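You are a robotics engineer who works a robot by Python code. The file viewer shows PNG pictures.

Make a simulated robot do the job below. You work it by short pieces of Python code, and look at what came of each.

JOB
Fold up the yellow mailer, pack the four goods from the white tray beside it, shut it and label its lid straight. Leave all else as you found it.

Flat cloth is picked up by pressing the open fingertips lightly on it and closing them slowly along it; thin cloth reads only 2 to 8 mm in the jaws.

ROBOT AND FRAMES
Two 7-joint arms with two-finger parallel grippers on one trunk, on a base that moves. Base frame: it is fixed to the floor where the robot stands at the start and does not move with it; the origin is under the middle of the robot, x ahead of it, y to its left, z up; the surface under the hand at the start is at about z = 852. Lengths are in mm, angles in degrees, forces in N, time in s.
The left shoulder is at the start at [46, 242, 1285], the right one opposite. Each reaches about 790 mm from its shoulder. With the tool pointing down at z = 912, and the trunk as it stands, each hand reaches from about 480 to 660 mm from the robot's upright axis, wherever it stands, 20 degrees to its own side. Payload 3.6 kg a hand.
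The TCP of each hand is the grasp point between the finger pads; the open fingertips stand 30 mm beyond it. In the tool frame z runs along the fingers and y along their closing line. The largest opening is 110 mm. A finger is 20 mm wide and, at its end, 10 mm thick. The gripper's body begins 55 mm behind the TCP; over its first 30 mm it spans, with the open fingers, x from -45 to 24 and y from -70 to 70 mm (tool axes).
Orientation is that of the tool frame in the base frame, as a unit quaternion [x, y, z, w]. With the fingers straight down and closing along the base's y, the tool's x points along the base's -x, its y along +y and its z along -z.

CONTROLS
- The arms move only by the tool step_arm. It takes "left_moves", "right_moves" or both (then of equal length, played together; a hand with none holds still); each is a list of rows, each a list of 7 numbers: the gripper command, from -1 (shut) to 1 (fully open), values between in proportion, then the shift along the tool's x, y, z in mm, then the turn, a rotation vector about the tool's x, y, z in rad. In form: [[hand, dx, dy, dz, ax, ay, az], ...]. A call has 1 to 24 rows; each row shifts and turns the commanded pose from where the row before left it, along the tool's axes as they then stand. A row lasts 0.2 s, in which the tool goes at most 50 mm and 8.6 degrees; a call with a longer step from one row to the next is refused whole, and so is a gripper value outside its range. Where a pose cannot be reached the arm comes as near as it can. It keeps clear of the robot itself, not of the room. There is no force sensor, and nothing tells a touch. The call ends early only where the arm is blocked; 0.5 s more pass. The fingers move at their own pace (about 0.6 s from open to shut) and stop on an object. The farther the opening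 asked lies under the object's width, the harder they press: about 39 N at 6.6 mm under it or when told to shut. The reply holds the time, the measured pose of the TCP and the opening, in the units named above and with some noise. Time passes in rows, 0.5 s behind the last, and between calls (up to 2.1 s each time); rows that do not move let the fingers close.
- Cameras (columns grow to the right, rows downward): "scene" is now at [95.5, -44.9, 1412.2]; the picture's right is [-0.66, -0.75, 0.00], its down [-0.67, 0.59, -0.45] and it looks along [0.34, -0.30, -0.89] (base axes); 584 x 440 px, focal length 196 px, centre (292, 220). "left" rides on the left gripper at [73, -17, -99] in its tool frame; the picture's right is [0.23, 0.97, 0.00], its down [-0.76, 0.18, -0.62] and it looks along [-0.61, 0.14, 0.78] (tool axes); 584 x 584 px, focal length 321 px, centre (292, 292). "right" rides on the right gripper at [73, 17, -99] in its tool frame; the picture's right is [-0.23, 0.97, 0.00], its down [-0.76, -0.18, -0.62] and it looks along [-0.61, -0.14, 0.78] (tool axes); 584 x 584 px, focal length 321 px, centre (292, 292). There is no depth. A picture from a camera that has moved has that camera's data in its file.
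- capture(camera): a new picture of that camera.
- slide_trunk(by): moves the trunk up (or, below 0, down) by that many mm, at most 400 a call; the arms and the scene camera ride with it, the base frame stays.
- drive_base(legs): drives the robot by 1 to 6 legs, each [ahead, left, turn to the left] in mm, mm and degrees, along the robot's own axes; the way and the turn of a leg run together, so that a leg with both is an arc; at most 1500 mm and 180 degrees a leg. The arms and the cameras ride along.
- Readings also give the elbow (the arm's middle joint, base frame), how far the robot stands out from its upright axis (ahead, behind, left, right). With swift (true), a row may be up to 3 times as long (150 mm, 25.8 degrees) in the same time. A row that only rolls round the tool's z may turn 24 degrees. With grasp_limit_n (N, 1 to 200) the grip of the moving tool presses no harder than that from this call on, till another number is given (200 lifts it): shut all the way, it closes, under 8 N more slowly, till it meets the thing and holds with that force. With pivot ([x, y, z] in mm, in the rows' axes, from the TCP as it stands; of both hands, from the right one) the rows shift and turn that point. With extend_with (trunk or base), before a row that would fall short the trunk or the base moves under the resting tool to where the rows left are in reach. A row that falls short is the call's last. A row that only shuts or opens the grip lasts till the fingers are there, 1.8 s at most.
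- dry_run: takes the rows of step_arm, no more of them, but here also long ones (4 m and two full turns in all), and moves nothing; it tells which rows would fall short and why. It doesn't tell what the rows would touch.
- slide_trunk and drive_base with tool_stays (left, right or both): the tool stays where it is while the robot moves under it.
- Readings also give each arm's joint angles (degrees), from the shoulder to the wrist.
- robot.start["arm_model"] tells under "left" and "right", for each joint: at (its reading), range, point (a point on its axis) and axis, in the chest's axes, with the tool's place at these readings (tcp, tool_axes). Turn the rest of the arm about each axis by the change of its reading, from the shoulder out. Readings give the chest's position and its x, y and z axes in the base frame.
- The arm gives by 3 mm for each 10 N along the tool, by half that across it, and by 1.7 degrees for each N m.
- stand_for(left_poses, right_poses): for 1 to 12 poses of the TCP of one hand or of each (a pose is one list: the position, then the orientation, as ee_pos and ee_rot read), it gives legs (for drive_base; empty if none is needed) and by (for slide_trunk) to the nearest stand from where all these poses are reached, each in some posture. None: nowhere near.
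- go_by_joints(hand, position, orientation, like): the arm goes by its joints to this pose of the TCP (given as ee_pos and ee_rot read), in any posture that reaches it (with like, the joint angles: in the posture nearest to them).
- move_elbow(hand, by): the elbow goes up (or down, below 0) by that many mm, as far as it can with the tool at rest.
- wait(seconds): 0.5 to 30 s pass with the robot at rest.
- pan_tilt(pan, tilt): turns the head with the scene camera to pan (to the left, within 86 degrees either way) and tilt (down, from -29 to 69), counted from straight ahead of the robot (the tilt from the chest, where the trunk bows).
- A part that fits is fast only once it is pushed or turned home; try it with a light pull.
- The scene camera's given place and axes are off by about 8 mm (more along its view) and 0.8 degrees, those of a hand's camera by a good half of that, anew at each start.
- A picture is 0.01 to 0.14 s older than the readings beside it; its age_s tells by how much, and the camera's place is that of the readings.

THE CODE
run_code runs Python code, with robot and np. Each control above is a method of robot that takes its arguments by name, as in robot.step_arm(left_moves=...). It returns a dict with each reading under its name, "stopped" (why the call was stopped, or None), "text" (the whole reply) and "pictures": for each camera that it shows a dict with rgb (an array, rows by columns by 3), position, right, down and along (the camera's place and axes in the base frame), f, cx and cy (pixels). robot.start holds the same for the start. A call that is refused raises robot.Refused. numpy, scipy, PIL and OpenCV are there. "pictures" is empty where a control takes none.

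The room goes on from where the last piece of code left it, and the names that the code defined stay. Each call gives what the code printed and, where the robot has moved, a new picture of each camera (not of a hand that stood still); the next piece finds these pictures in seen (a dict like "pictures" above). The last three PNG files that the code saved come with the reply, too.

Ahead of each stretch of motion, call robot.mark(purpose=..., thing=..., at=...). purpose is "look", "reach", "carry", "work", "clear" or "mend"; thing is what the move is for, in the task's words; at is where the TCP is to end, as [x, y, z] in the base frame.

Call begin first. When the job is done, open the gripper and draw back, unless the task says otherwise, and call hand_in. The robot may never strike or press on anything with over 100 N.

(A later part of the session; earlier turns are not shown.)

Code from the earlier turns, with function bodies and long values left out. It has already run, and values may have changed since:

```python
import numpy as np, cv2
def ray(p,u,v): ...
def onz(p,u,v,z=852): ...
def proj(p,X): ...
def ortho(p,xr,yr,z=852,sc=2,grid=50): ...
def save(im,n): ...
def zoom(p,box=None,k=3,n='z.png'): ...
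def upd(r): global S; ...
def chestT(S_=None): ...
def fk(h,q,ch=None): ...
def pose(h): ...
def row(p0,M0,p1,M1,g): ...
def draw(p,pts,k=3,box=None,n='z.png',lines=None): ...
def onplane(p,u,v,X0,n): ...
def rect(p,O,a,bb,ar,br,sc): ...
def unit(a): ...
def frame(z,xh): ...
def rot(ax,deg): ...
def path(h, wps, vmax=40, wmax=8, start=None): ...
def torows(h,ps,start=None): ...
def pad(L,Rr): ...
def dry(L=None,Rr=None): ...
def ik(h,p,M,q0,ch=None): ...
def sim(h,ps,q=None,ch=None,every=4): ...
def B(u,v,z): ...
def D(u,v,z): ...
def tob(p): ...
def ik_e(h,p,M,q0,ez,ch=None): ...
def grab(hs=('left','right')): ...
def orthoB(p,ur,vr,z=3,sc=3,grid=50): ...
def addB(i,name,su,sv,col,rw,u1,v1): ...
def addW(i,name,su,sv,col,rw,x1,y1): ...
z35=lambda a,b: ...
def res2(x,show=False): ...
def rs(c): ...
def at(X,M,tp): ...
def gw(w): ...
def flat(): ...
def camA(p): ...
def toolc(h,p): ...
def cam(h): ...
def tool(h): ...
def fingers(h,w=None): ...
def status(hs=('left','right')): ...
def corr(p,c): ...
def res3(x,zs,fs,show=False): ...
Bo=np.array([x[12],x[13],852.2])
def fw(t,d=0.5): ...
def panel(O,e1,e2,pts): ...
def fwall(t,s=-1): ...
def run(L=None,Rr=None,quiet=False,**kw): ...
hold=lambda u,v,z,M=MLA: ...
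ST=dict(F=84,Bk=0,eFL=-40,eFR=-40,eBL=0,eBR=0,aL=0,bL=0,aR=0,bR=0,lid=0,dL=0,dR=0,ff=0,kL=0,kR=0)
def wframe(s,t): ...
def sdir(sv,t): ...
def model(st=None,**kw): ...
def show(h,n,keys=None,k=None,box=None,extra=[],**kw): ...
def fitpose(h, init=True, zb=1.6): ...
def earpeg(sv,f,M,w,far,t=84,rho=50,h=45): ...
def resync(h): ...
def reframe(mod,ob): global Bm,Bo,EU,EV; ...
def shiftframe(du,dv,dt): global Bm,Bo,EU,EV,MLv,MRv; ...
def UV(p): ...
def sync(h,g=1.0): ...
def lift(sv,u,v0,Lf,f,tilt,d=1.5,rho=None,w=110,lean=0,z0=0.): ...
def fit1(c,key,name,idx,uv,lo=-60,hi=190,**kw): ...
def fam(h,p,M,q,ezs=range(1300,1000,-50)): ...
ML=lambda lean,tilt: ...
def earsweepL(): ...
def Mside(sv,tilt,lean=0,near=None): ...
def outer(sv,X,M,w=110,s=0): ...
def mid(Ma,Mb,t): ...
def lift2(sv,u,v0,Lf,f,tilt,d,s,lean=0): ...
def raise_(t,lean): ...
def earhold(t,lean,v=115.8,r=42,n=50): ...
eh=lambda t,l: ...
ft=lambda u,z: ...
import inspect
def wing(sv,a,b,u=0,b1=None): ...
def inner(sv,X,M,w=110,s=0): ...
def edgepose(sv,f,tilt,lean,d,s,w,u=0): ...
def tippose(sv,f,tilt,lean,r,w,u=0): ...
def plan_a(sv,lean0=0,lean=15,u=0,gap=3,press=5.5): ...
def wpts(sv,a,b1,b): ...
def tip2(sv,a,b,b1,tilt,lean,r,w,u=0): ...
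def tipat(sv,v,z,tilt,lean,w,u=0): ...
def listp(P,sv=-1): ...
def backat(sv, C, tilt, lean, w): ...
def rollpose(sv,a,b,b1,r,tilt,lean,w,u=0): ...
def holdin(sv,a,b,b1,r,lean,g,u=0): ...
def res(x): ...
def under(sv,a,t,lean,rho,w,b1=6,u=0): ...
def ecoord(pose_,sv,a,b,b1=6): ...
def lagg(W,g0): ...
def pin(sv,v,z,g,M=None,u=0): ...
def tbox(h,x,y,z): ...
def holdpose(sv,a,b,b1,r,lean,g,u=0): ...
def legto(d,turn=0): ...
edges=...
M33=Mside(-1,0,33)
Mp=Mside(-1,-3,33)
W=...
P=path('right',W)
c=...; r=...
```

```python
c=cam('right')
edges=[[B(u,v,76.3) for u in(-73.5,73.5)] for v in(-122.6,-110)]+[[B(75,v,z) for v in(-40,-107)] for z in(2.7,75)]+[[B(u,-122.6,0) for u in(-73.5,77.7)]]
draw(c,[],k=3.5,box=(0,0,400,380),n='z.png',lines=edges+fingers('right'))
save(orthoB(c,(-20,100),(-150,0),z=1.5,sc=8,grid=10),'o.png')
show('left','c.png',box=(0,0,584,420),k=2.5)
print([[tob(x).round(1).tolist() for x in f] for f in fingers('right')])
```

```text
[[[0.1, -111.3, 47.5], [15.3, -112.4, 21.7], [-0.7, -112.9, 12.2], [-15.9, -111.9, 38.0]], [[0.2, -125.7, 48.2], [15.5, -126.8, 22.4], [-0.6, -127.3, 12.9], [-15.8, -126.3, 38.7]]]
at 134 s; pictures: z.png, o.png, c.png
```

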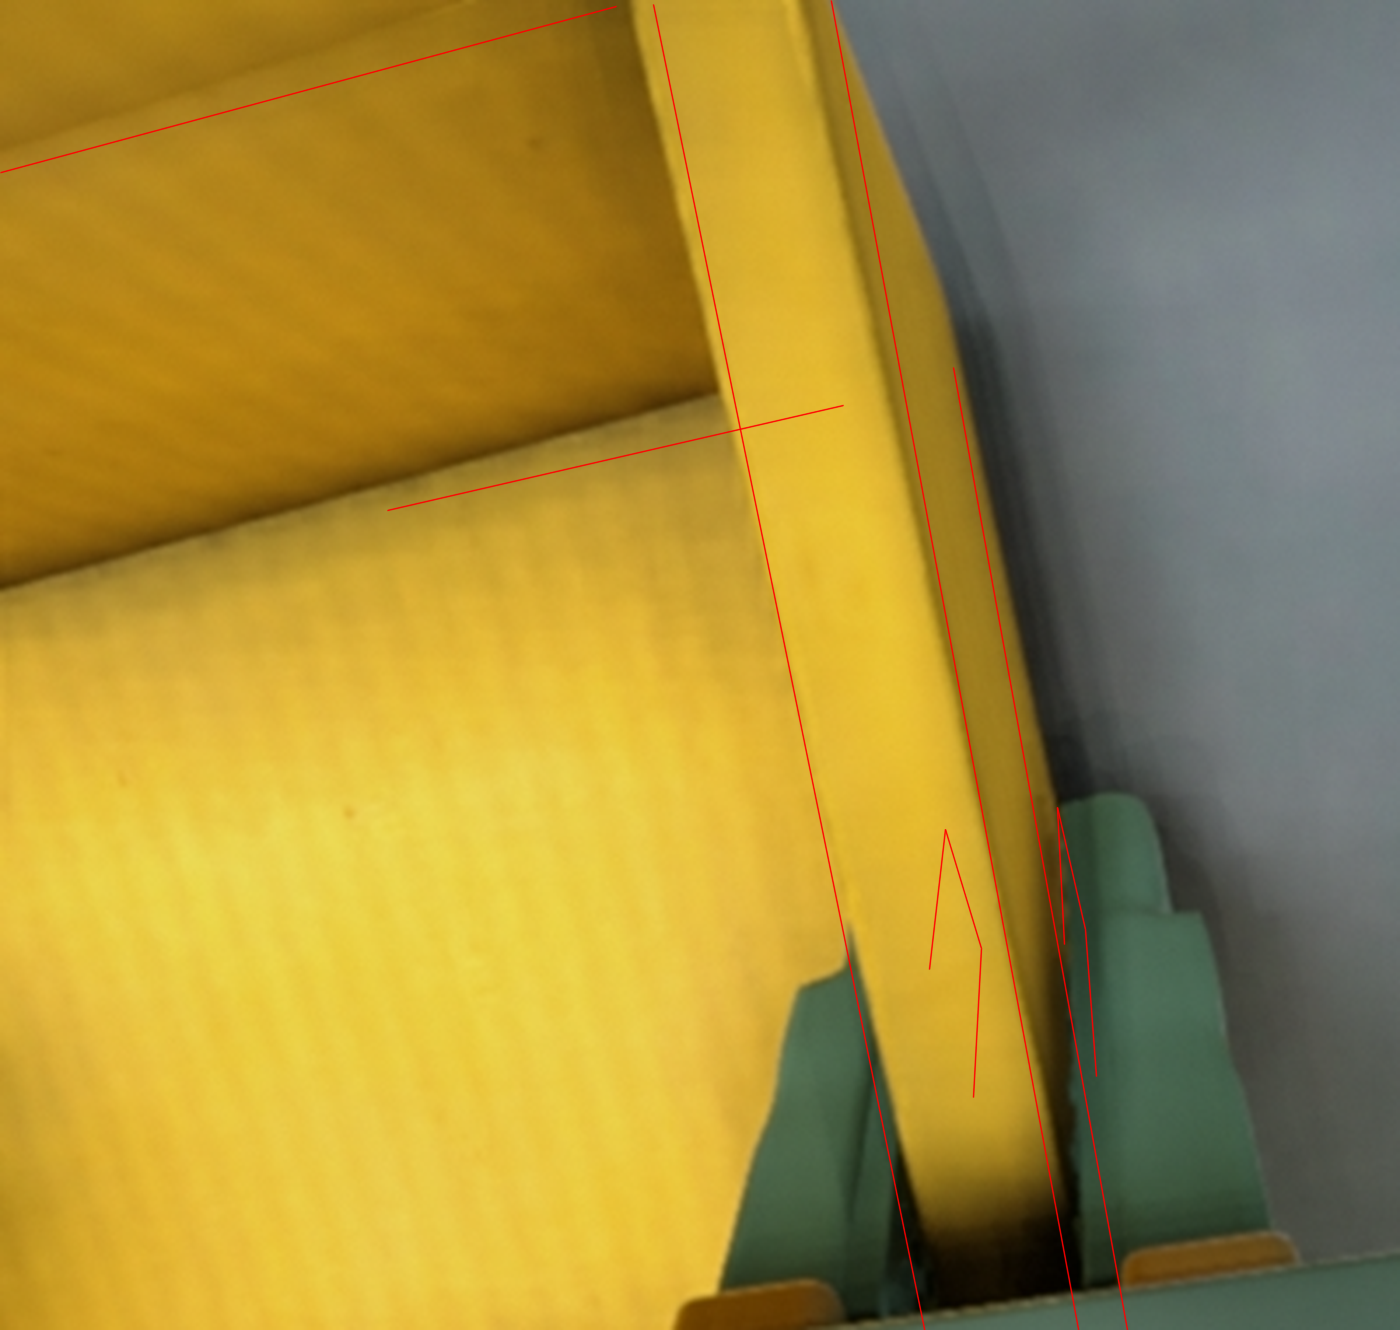

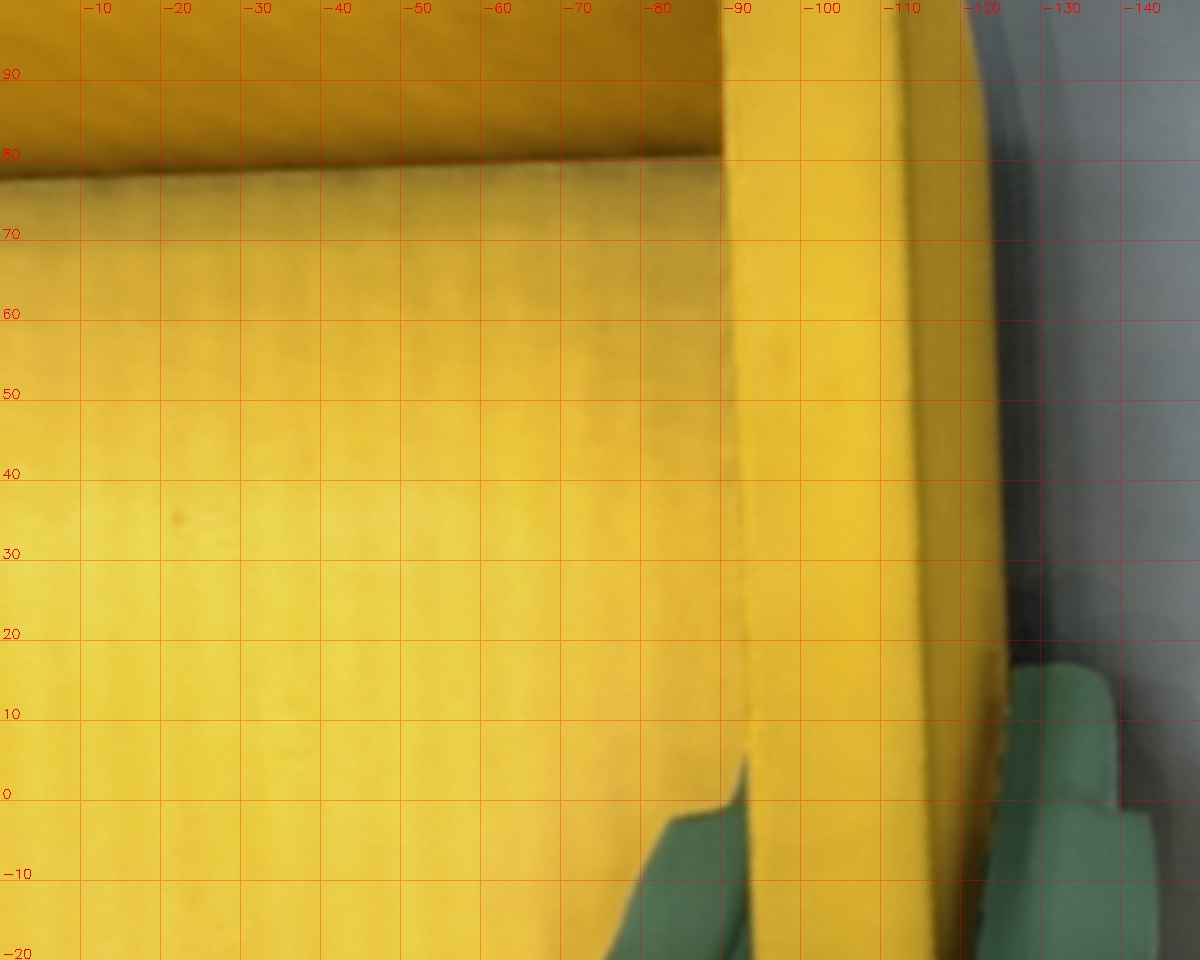

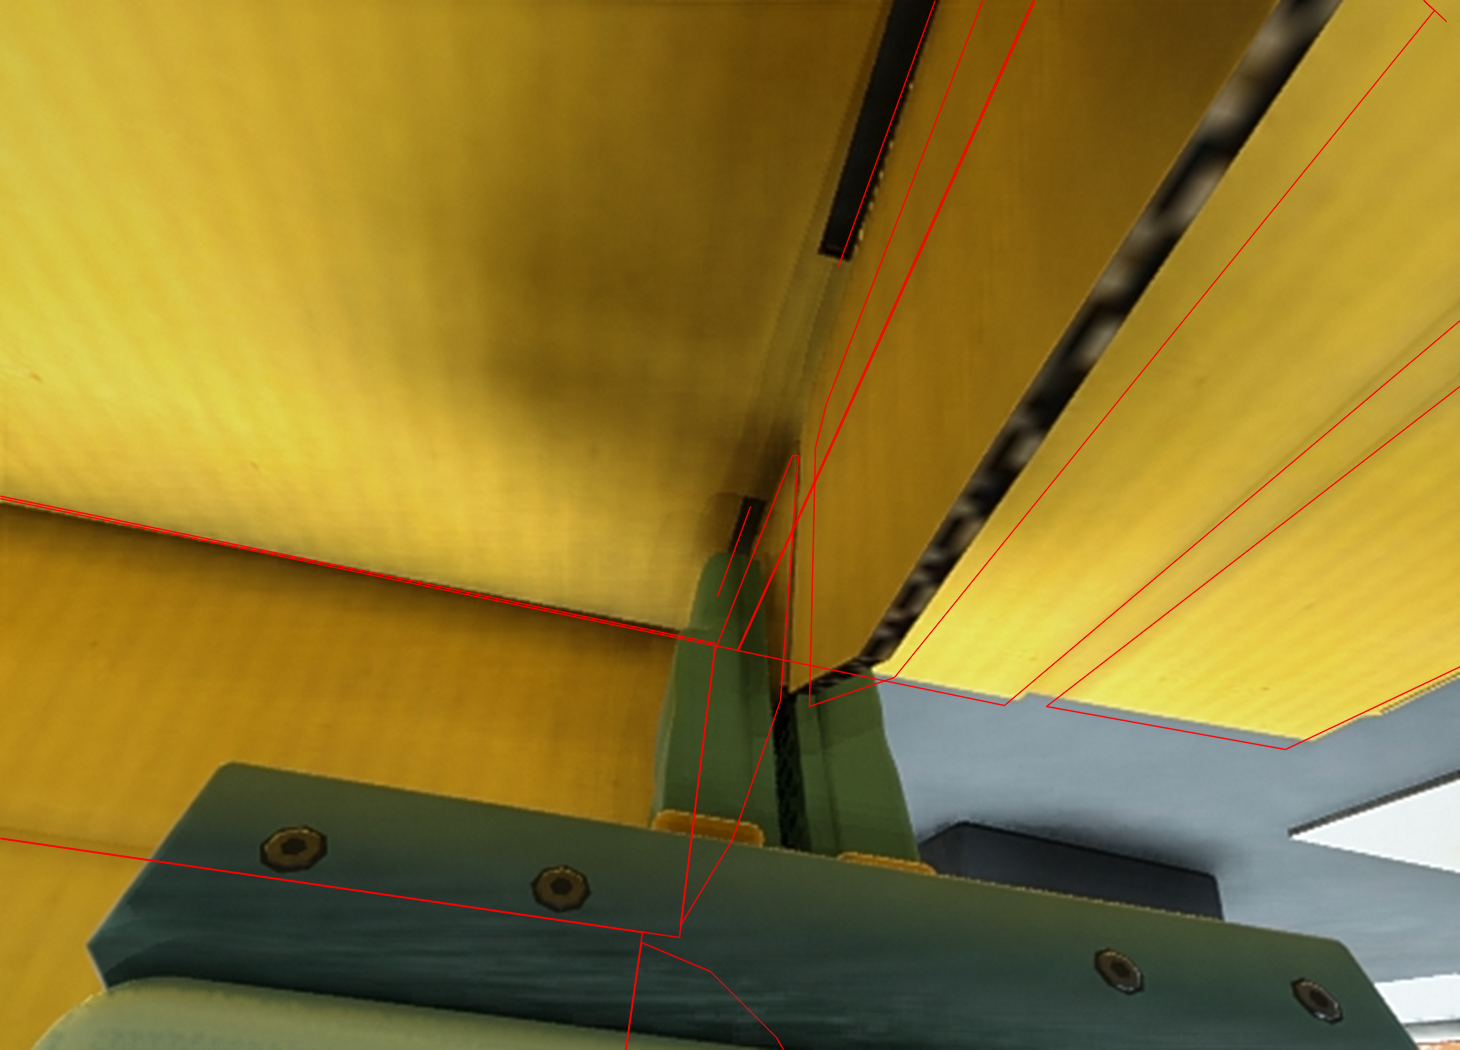

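```python
Mq=Mside(-1,-7,33)
W=[(B(-6,-119.5,36),Mside(-1,-4.5,33),gw(14)),(B(-6,-120.8,37),Mq,-1),(B(-6,-120.8,37),Mq,-1),(B(-6,-120.8,32),Mq,-1),(B(-6,-120.8,27),Mq,-1)]
P=path('right',W)
if dry(Rr=P):
    r=run(Rr=P,grasp_limit_n=15)
    print([k for k in r if k not in robot.start])
    c=cam('right');zoom(c,(100,0,400,380),3,'z.png')
    save(orthoB(c,(-20,100),(-150,0),z=1.5,sc=8,grid=10),'o.png')
    print([[tob(x).round(1).tolist() for x in f] for f in fingers('right')])
    show('scene','a.png',k=14,box=(270,190,340,270),keys=[]);status(['left'])
```

```text
dry 5 every row is in reach
right tcp [  -6.5 -118.    42.5] err [-0.5  2.8 15.5] rd [-2.7  2.3 15.9] ang 3.2 w 13.9 elb [ 170. -394. 1247.] q [  91   26 -130   94 -153   51   72]
["right joints allow a turn about the tool's z of"]
[[[1.3, -110.5, 46.6], [16.6, -112.5, 20.8], [0.6, -113.8, 11.4], [-14.7, -111.7, 37.2]], [[1.6, -124.4, 47.8], [16.9, -126.4, 22.1], [0.9, -127.6, 12.7], [-14.4, -125.6, 38.5]]]
left tcp [ 20.5 116.1  45.6] err [-0.1  0.9  4.8] rd [ 0.8 -0.4  5.7] ang 0.5 w 2.0 elb [ 310.  240. 1235.] q [  88   13 -123   89 -146   72  -91]
at 135 s; pictures: scene, right, z.png, o.png, a.png
```

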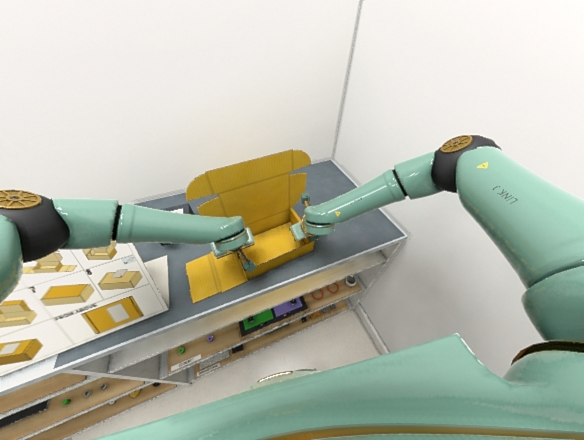

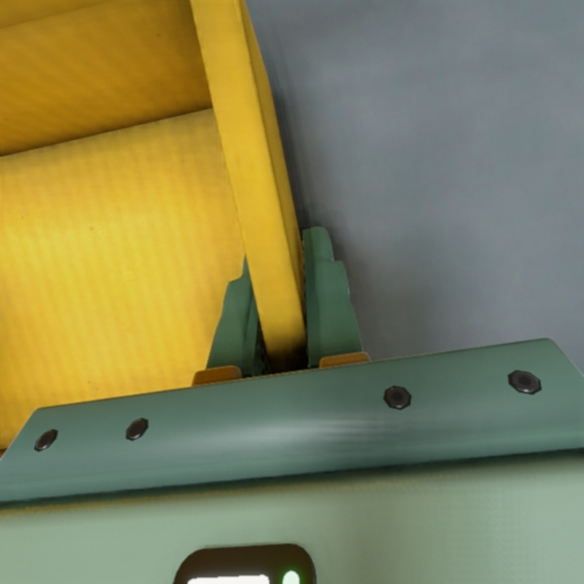

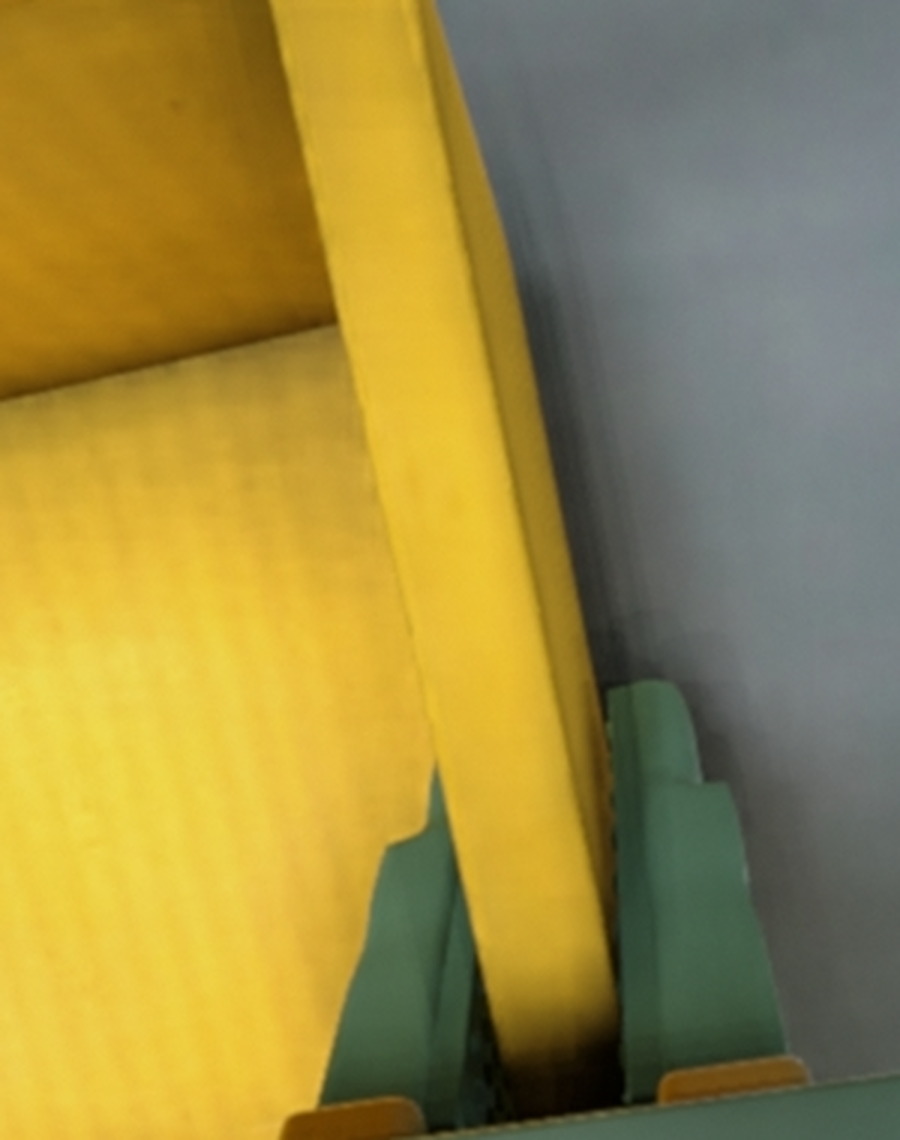

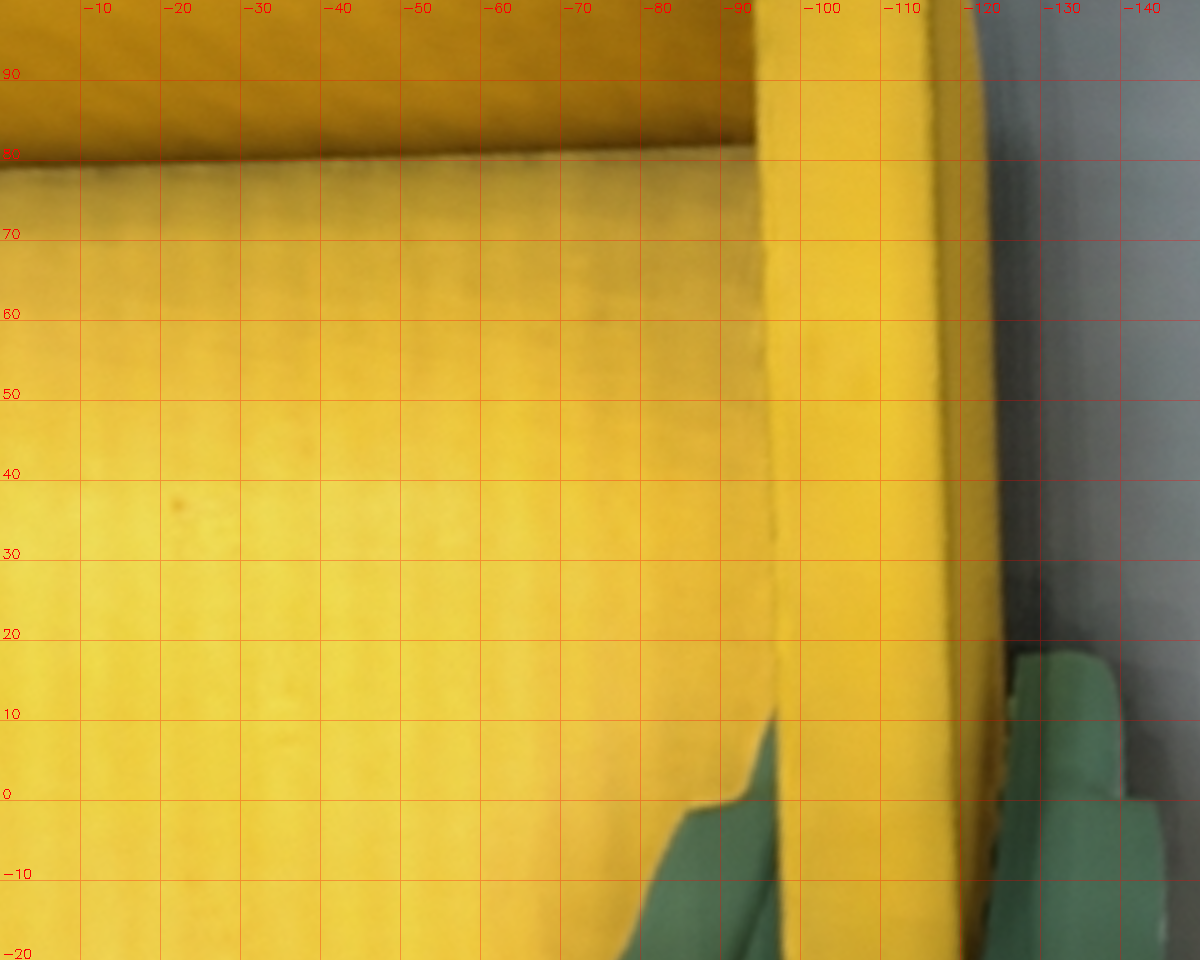

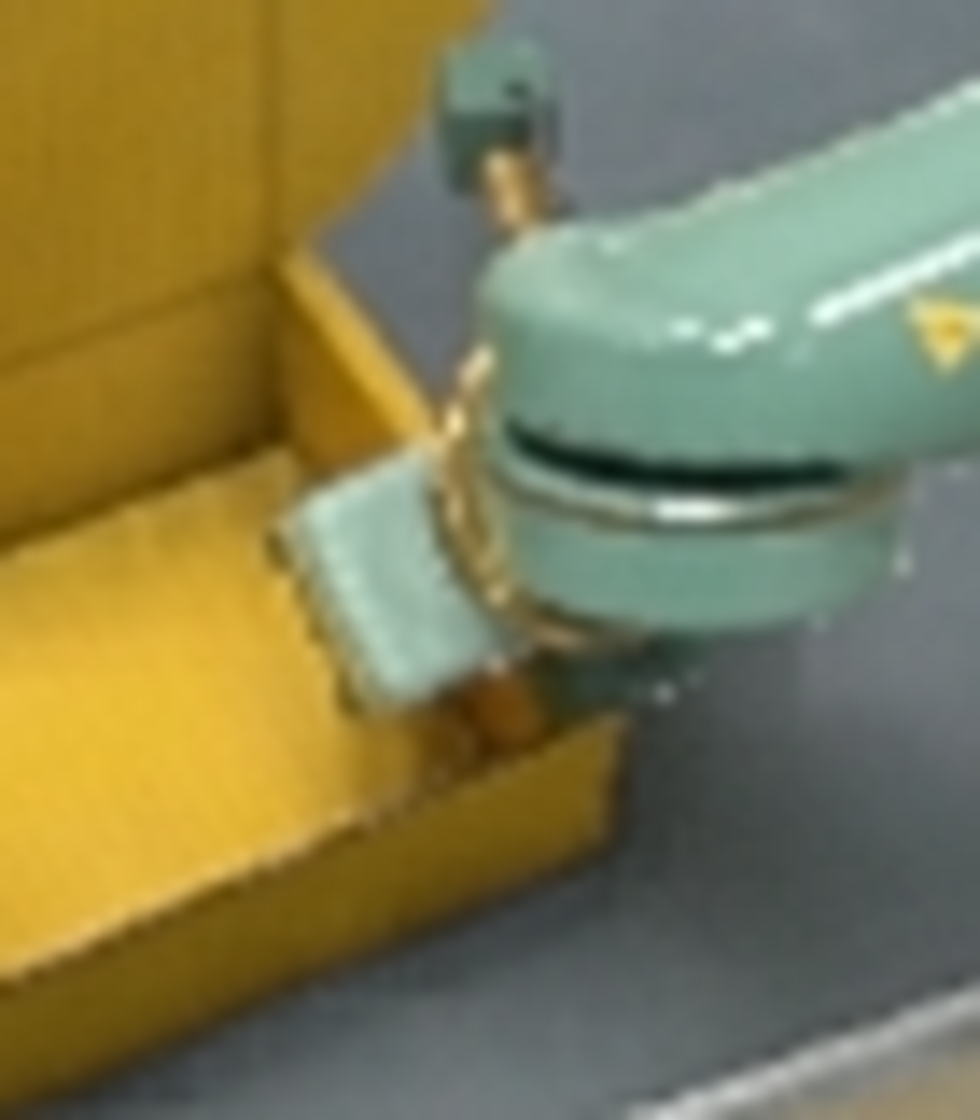

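```python
M0=Mside(-1,-3,33)
W=[(B(-6,-119.5,28),Mside(-1,-5,33),gw(30)),(B(-6,-119,30),M0,gw(30)),(B(-6,-119,42),Mside(-1,-1,32),gw(30)),(B(-6,-119.5,54),Mside(-1,0,27),gw(30))]
r=run(Rr=path('right',W),grasp_limit_n=200)
c=cam('right');zoom(c,(100,0,400,380),3,'z.png')
show('scene','a.png',k=14,box=(270,190,340,270),keys=[])
```

```text
right tcp [  -6.9 -120.    54.6] err [-0.9 -0.5  0.6] rd [-0.6  0.   0.3] ang 0.1 w 30.0 elb [ 164. -398. 1262.] q [  93   28 -130   94 -142   46   69]
at 137 s; pictures: scene, right, z.png, a.png
```

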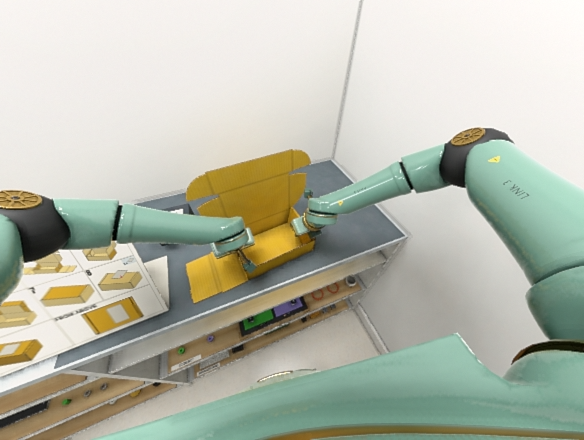

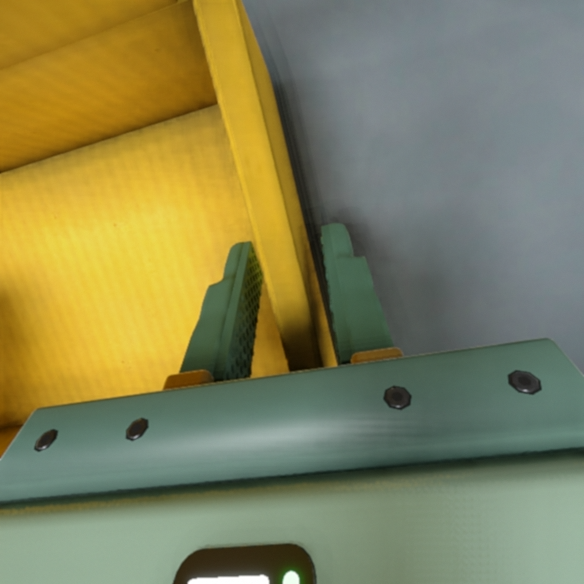

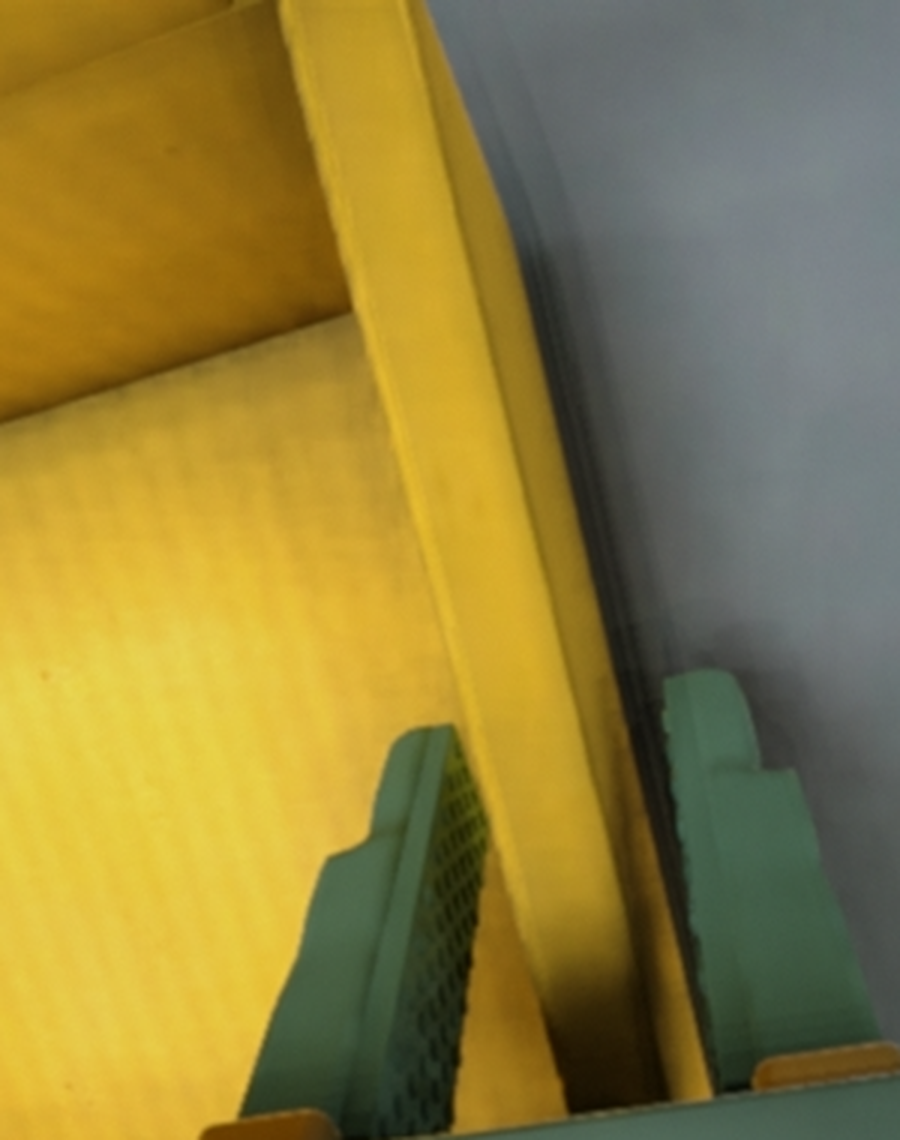

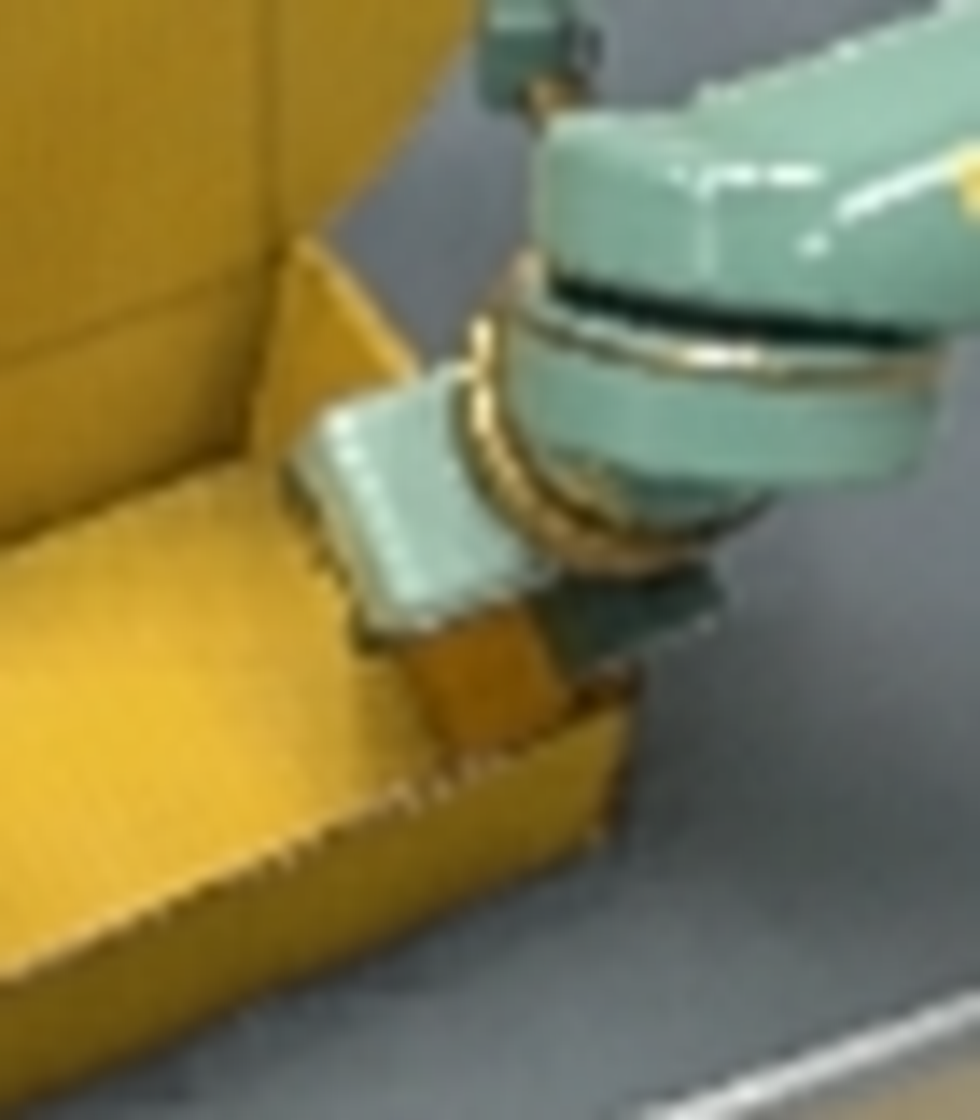

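```python
shiftframe(3.7,-3.0,1.9)
def avg(h,n=5):
    ims=[cam(h) for i in range(n)];c=dict(ims[0]);c['rgb']=np.mean([i['rgb'] for i in ims],0).astype(np.uint8);return c
c=cam('right');save(orthoB(c,(-20,100),(-150,0),z=1.5,sc=7,grid=10),'o.png')
cs=avg('scene')
P=model(F=84);P2=model(F=90)
draw(cs,[],k=12,box=(225,195,335,290),n='a.png',lines=[P['F'],P2['F'],P['B']])
show('left','c.png',box=(0,0,584,420),k=2.5);status()
```

```text
left tcp [ 21.7 116.   46.5] err [ 0.9 -1.5  5.6] rd [ 0.9 -2.6  5.5] ang 0.4 w 2.0 elb [ 310.  237. 1235.] q [  88   13 -123   89 -146   72  -91]
right tcp [ -14.5 -116.6   54.6] err [-0.9 -0.5  0.6] rd [-0.6  0.1  0.3] ang 0.1 w 30.0 elb [ 164. -398. 1262.] q [  93   28 -130   94 -142   46   69]
at 137 s; pictures: o.png, a.png, c.png
```

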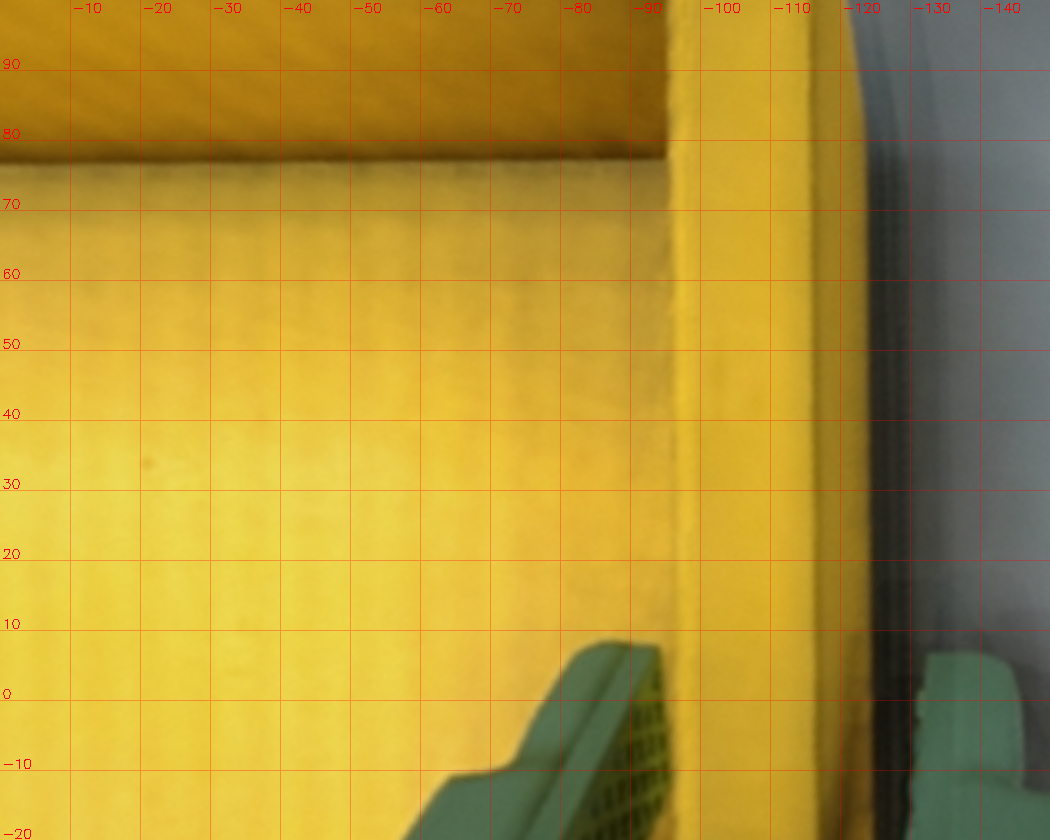

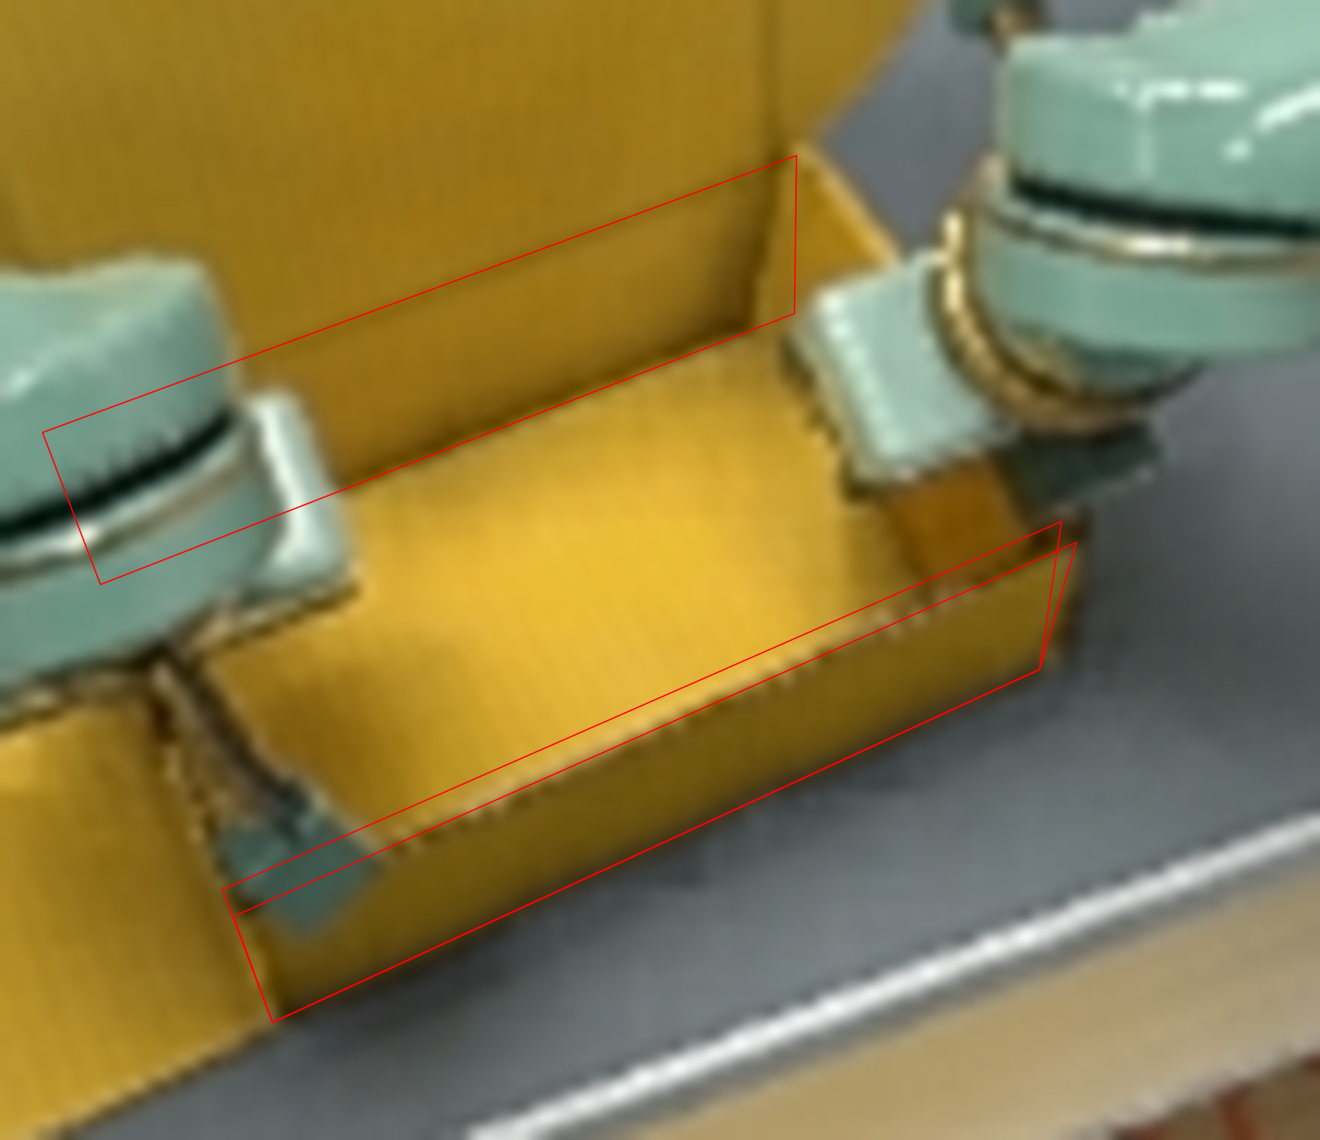

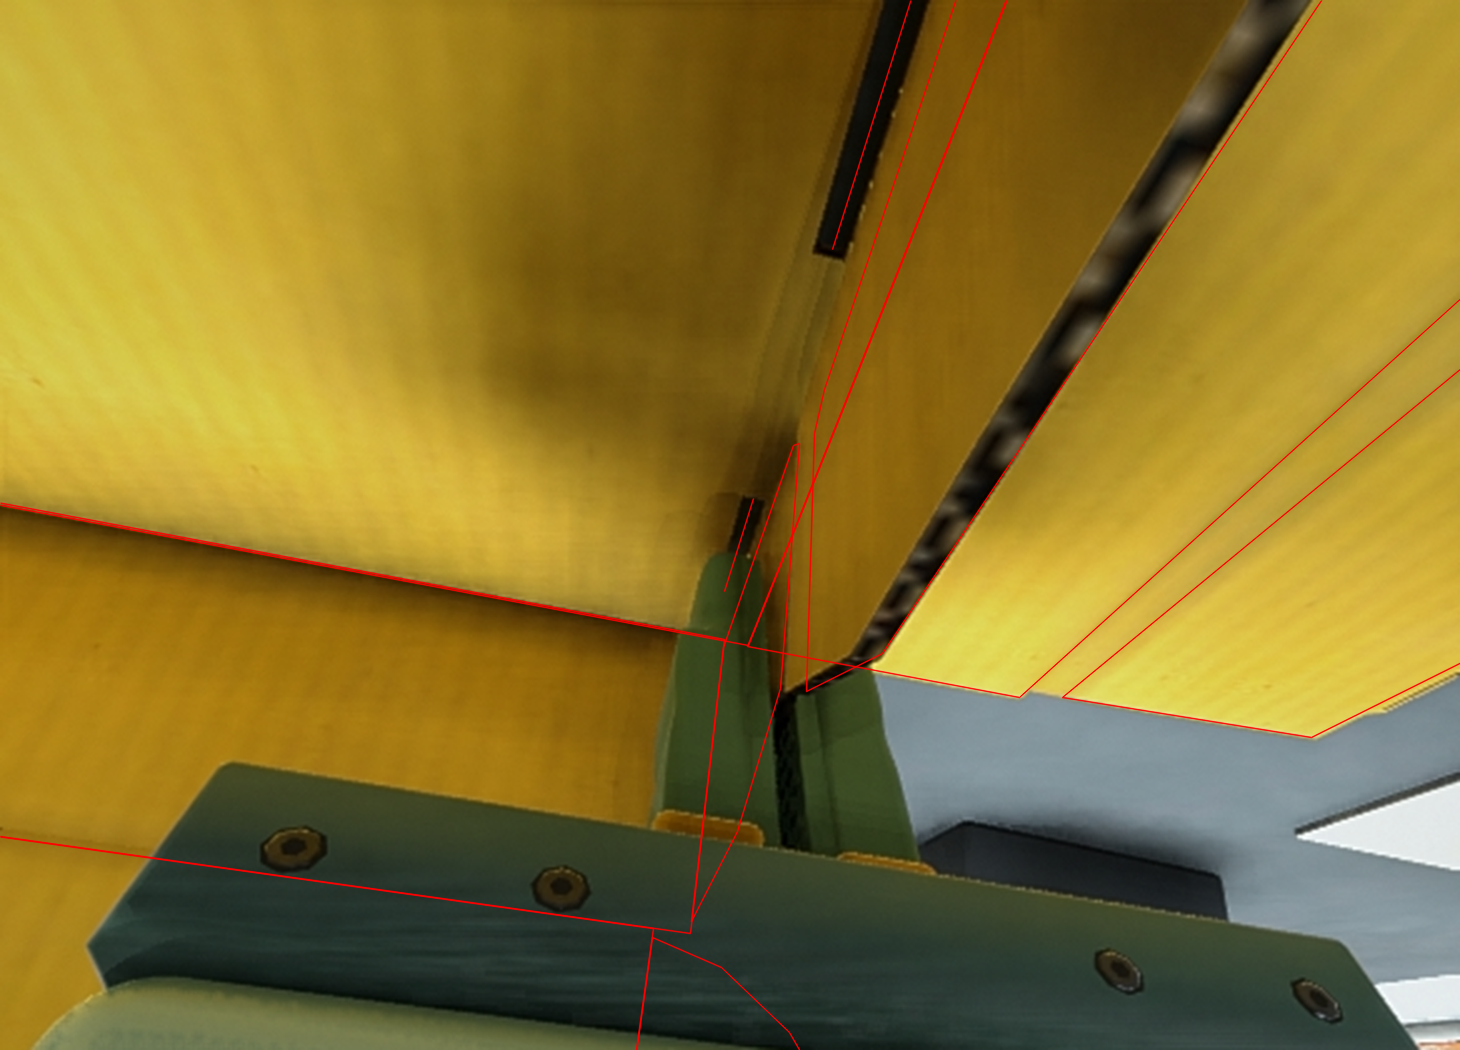

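```python
shiftframe(1.2,-0.8,0);ST['F']=82.5;ST['aR']=90;ST['bR']=180
sync('right',0.6)
M33=Mside(-1,0,33)
W=[(B(-3,-116,54),Mside(-1,0,30),gw(30)),(B(9,-116,52),M33,gw(30)),(B(9,-116,50),M33,gw(12)),(B(9,-116,49),M33,gw(12)),(B(9,-116,42),M33,gw(12)),(B(9,-116,36),M33,gw(12))]
P=path('right',W)
def lookR(tag):
    c=avg('right',3);PIC[tag]=c
    edges=[[B(u,v,76.0) for u in(-73.5,73.5)] for v in(-122.6,-108.8)]+[[B(75,v,z) for v in(-40,-107)] for z in(2.7,75)]+[[B(u,-122.6,1) for u in(-73.5,77.7)]]
    draw(c,[],k=3.5,box=(60,0,400,380),n='z.png',lines=edges);zoom(c,(140,0,280,110),9,'b.png')
    print([[tob(x).round(1).tolist() for x in f] for f in fingers('right')])
PIC={}
robot.mark(purpose='mend',thing='right inner wall of the mailer',at=B(9,-116,42).tolist())
if dry(Rr=P):
    r=run(Rr=P);lookR('p35')
```

```text
dry 6 every row is in reach
right tcp [   7.8 -118.    47.7] err [-1.2 -2.  11.7] rd [-1.6 -1.9 11.9] ang 1.0 w 13.9 elb [ 164. -395. 1242.] q [  89   27 -127   89 -148   43   70]
[[[15.6, -111.0, 52.5], [31.6, -111.2, 27.1], [15.8, -111.3, 17.2], [-0.1, -111.1, 42.7]], [[15.7, -124.9, 52.6], [31.6, -125.1, 27.2], [15.8, -125.2, 17.3], [-0.1, -125.0, 42.8]]]
at 139 s; pictures: scene, right, z.png, b.png
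```

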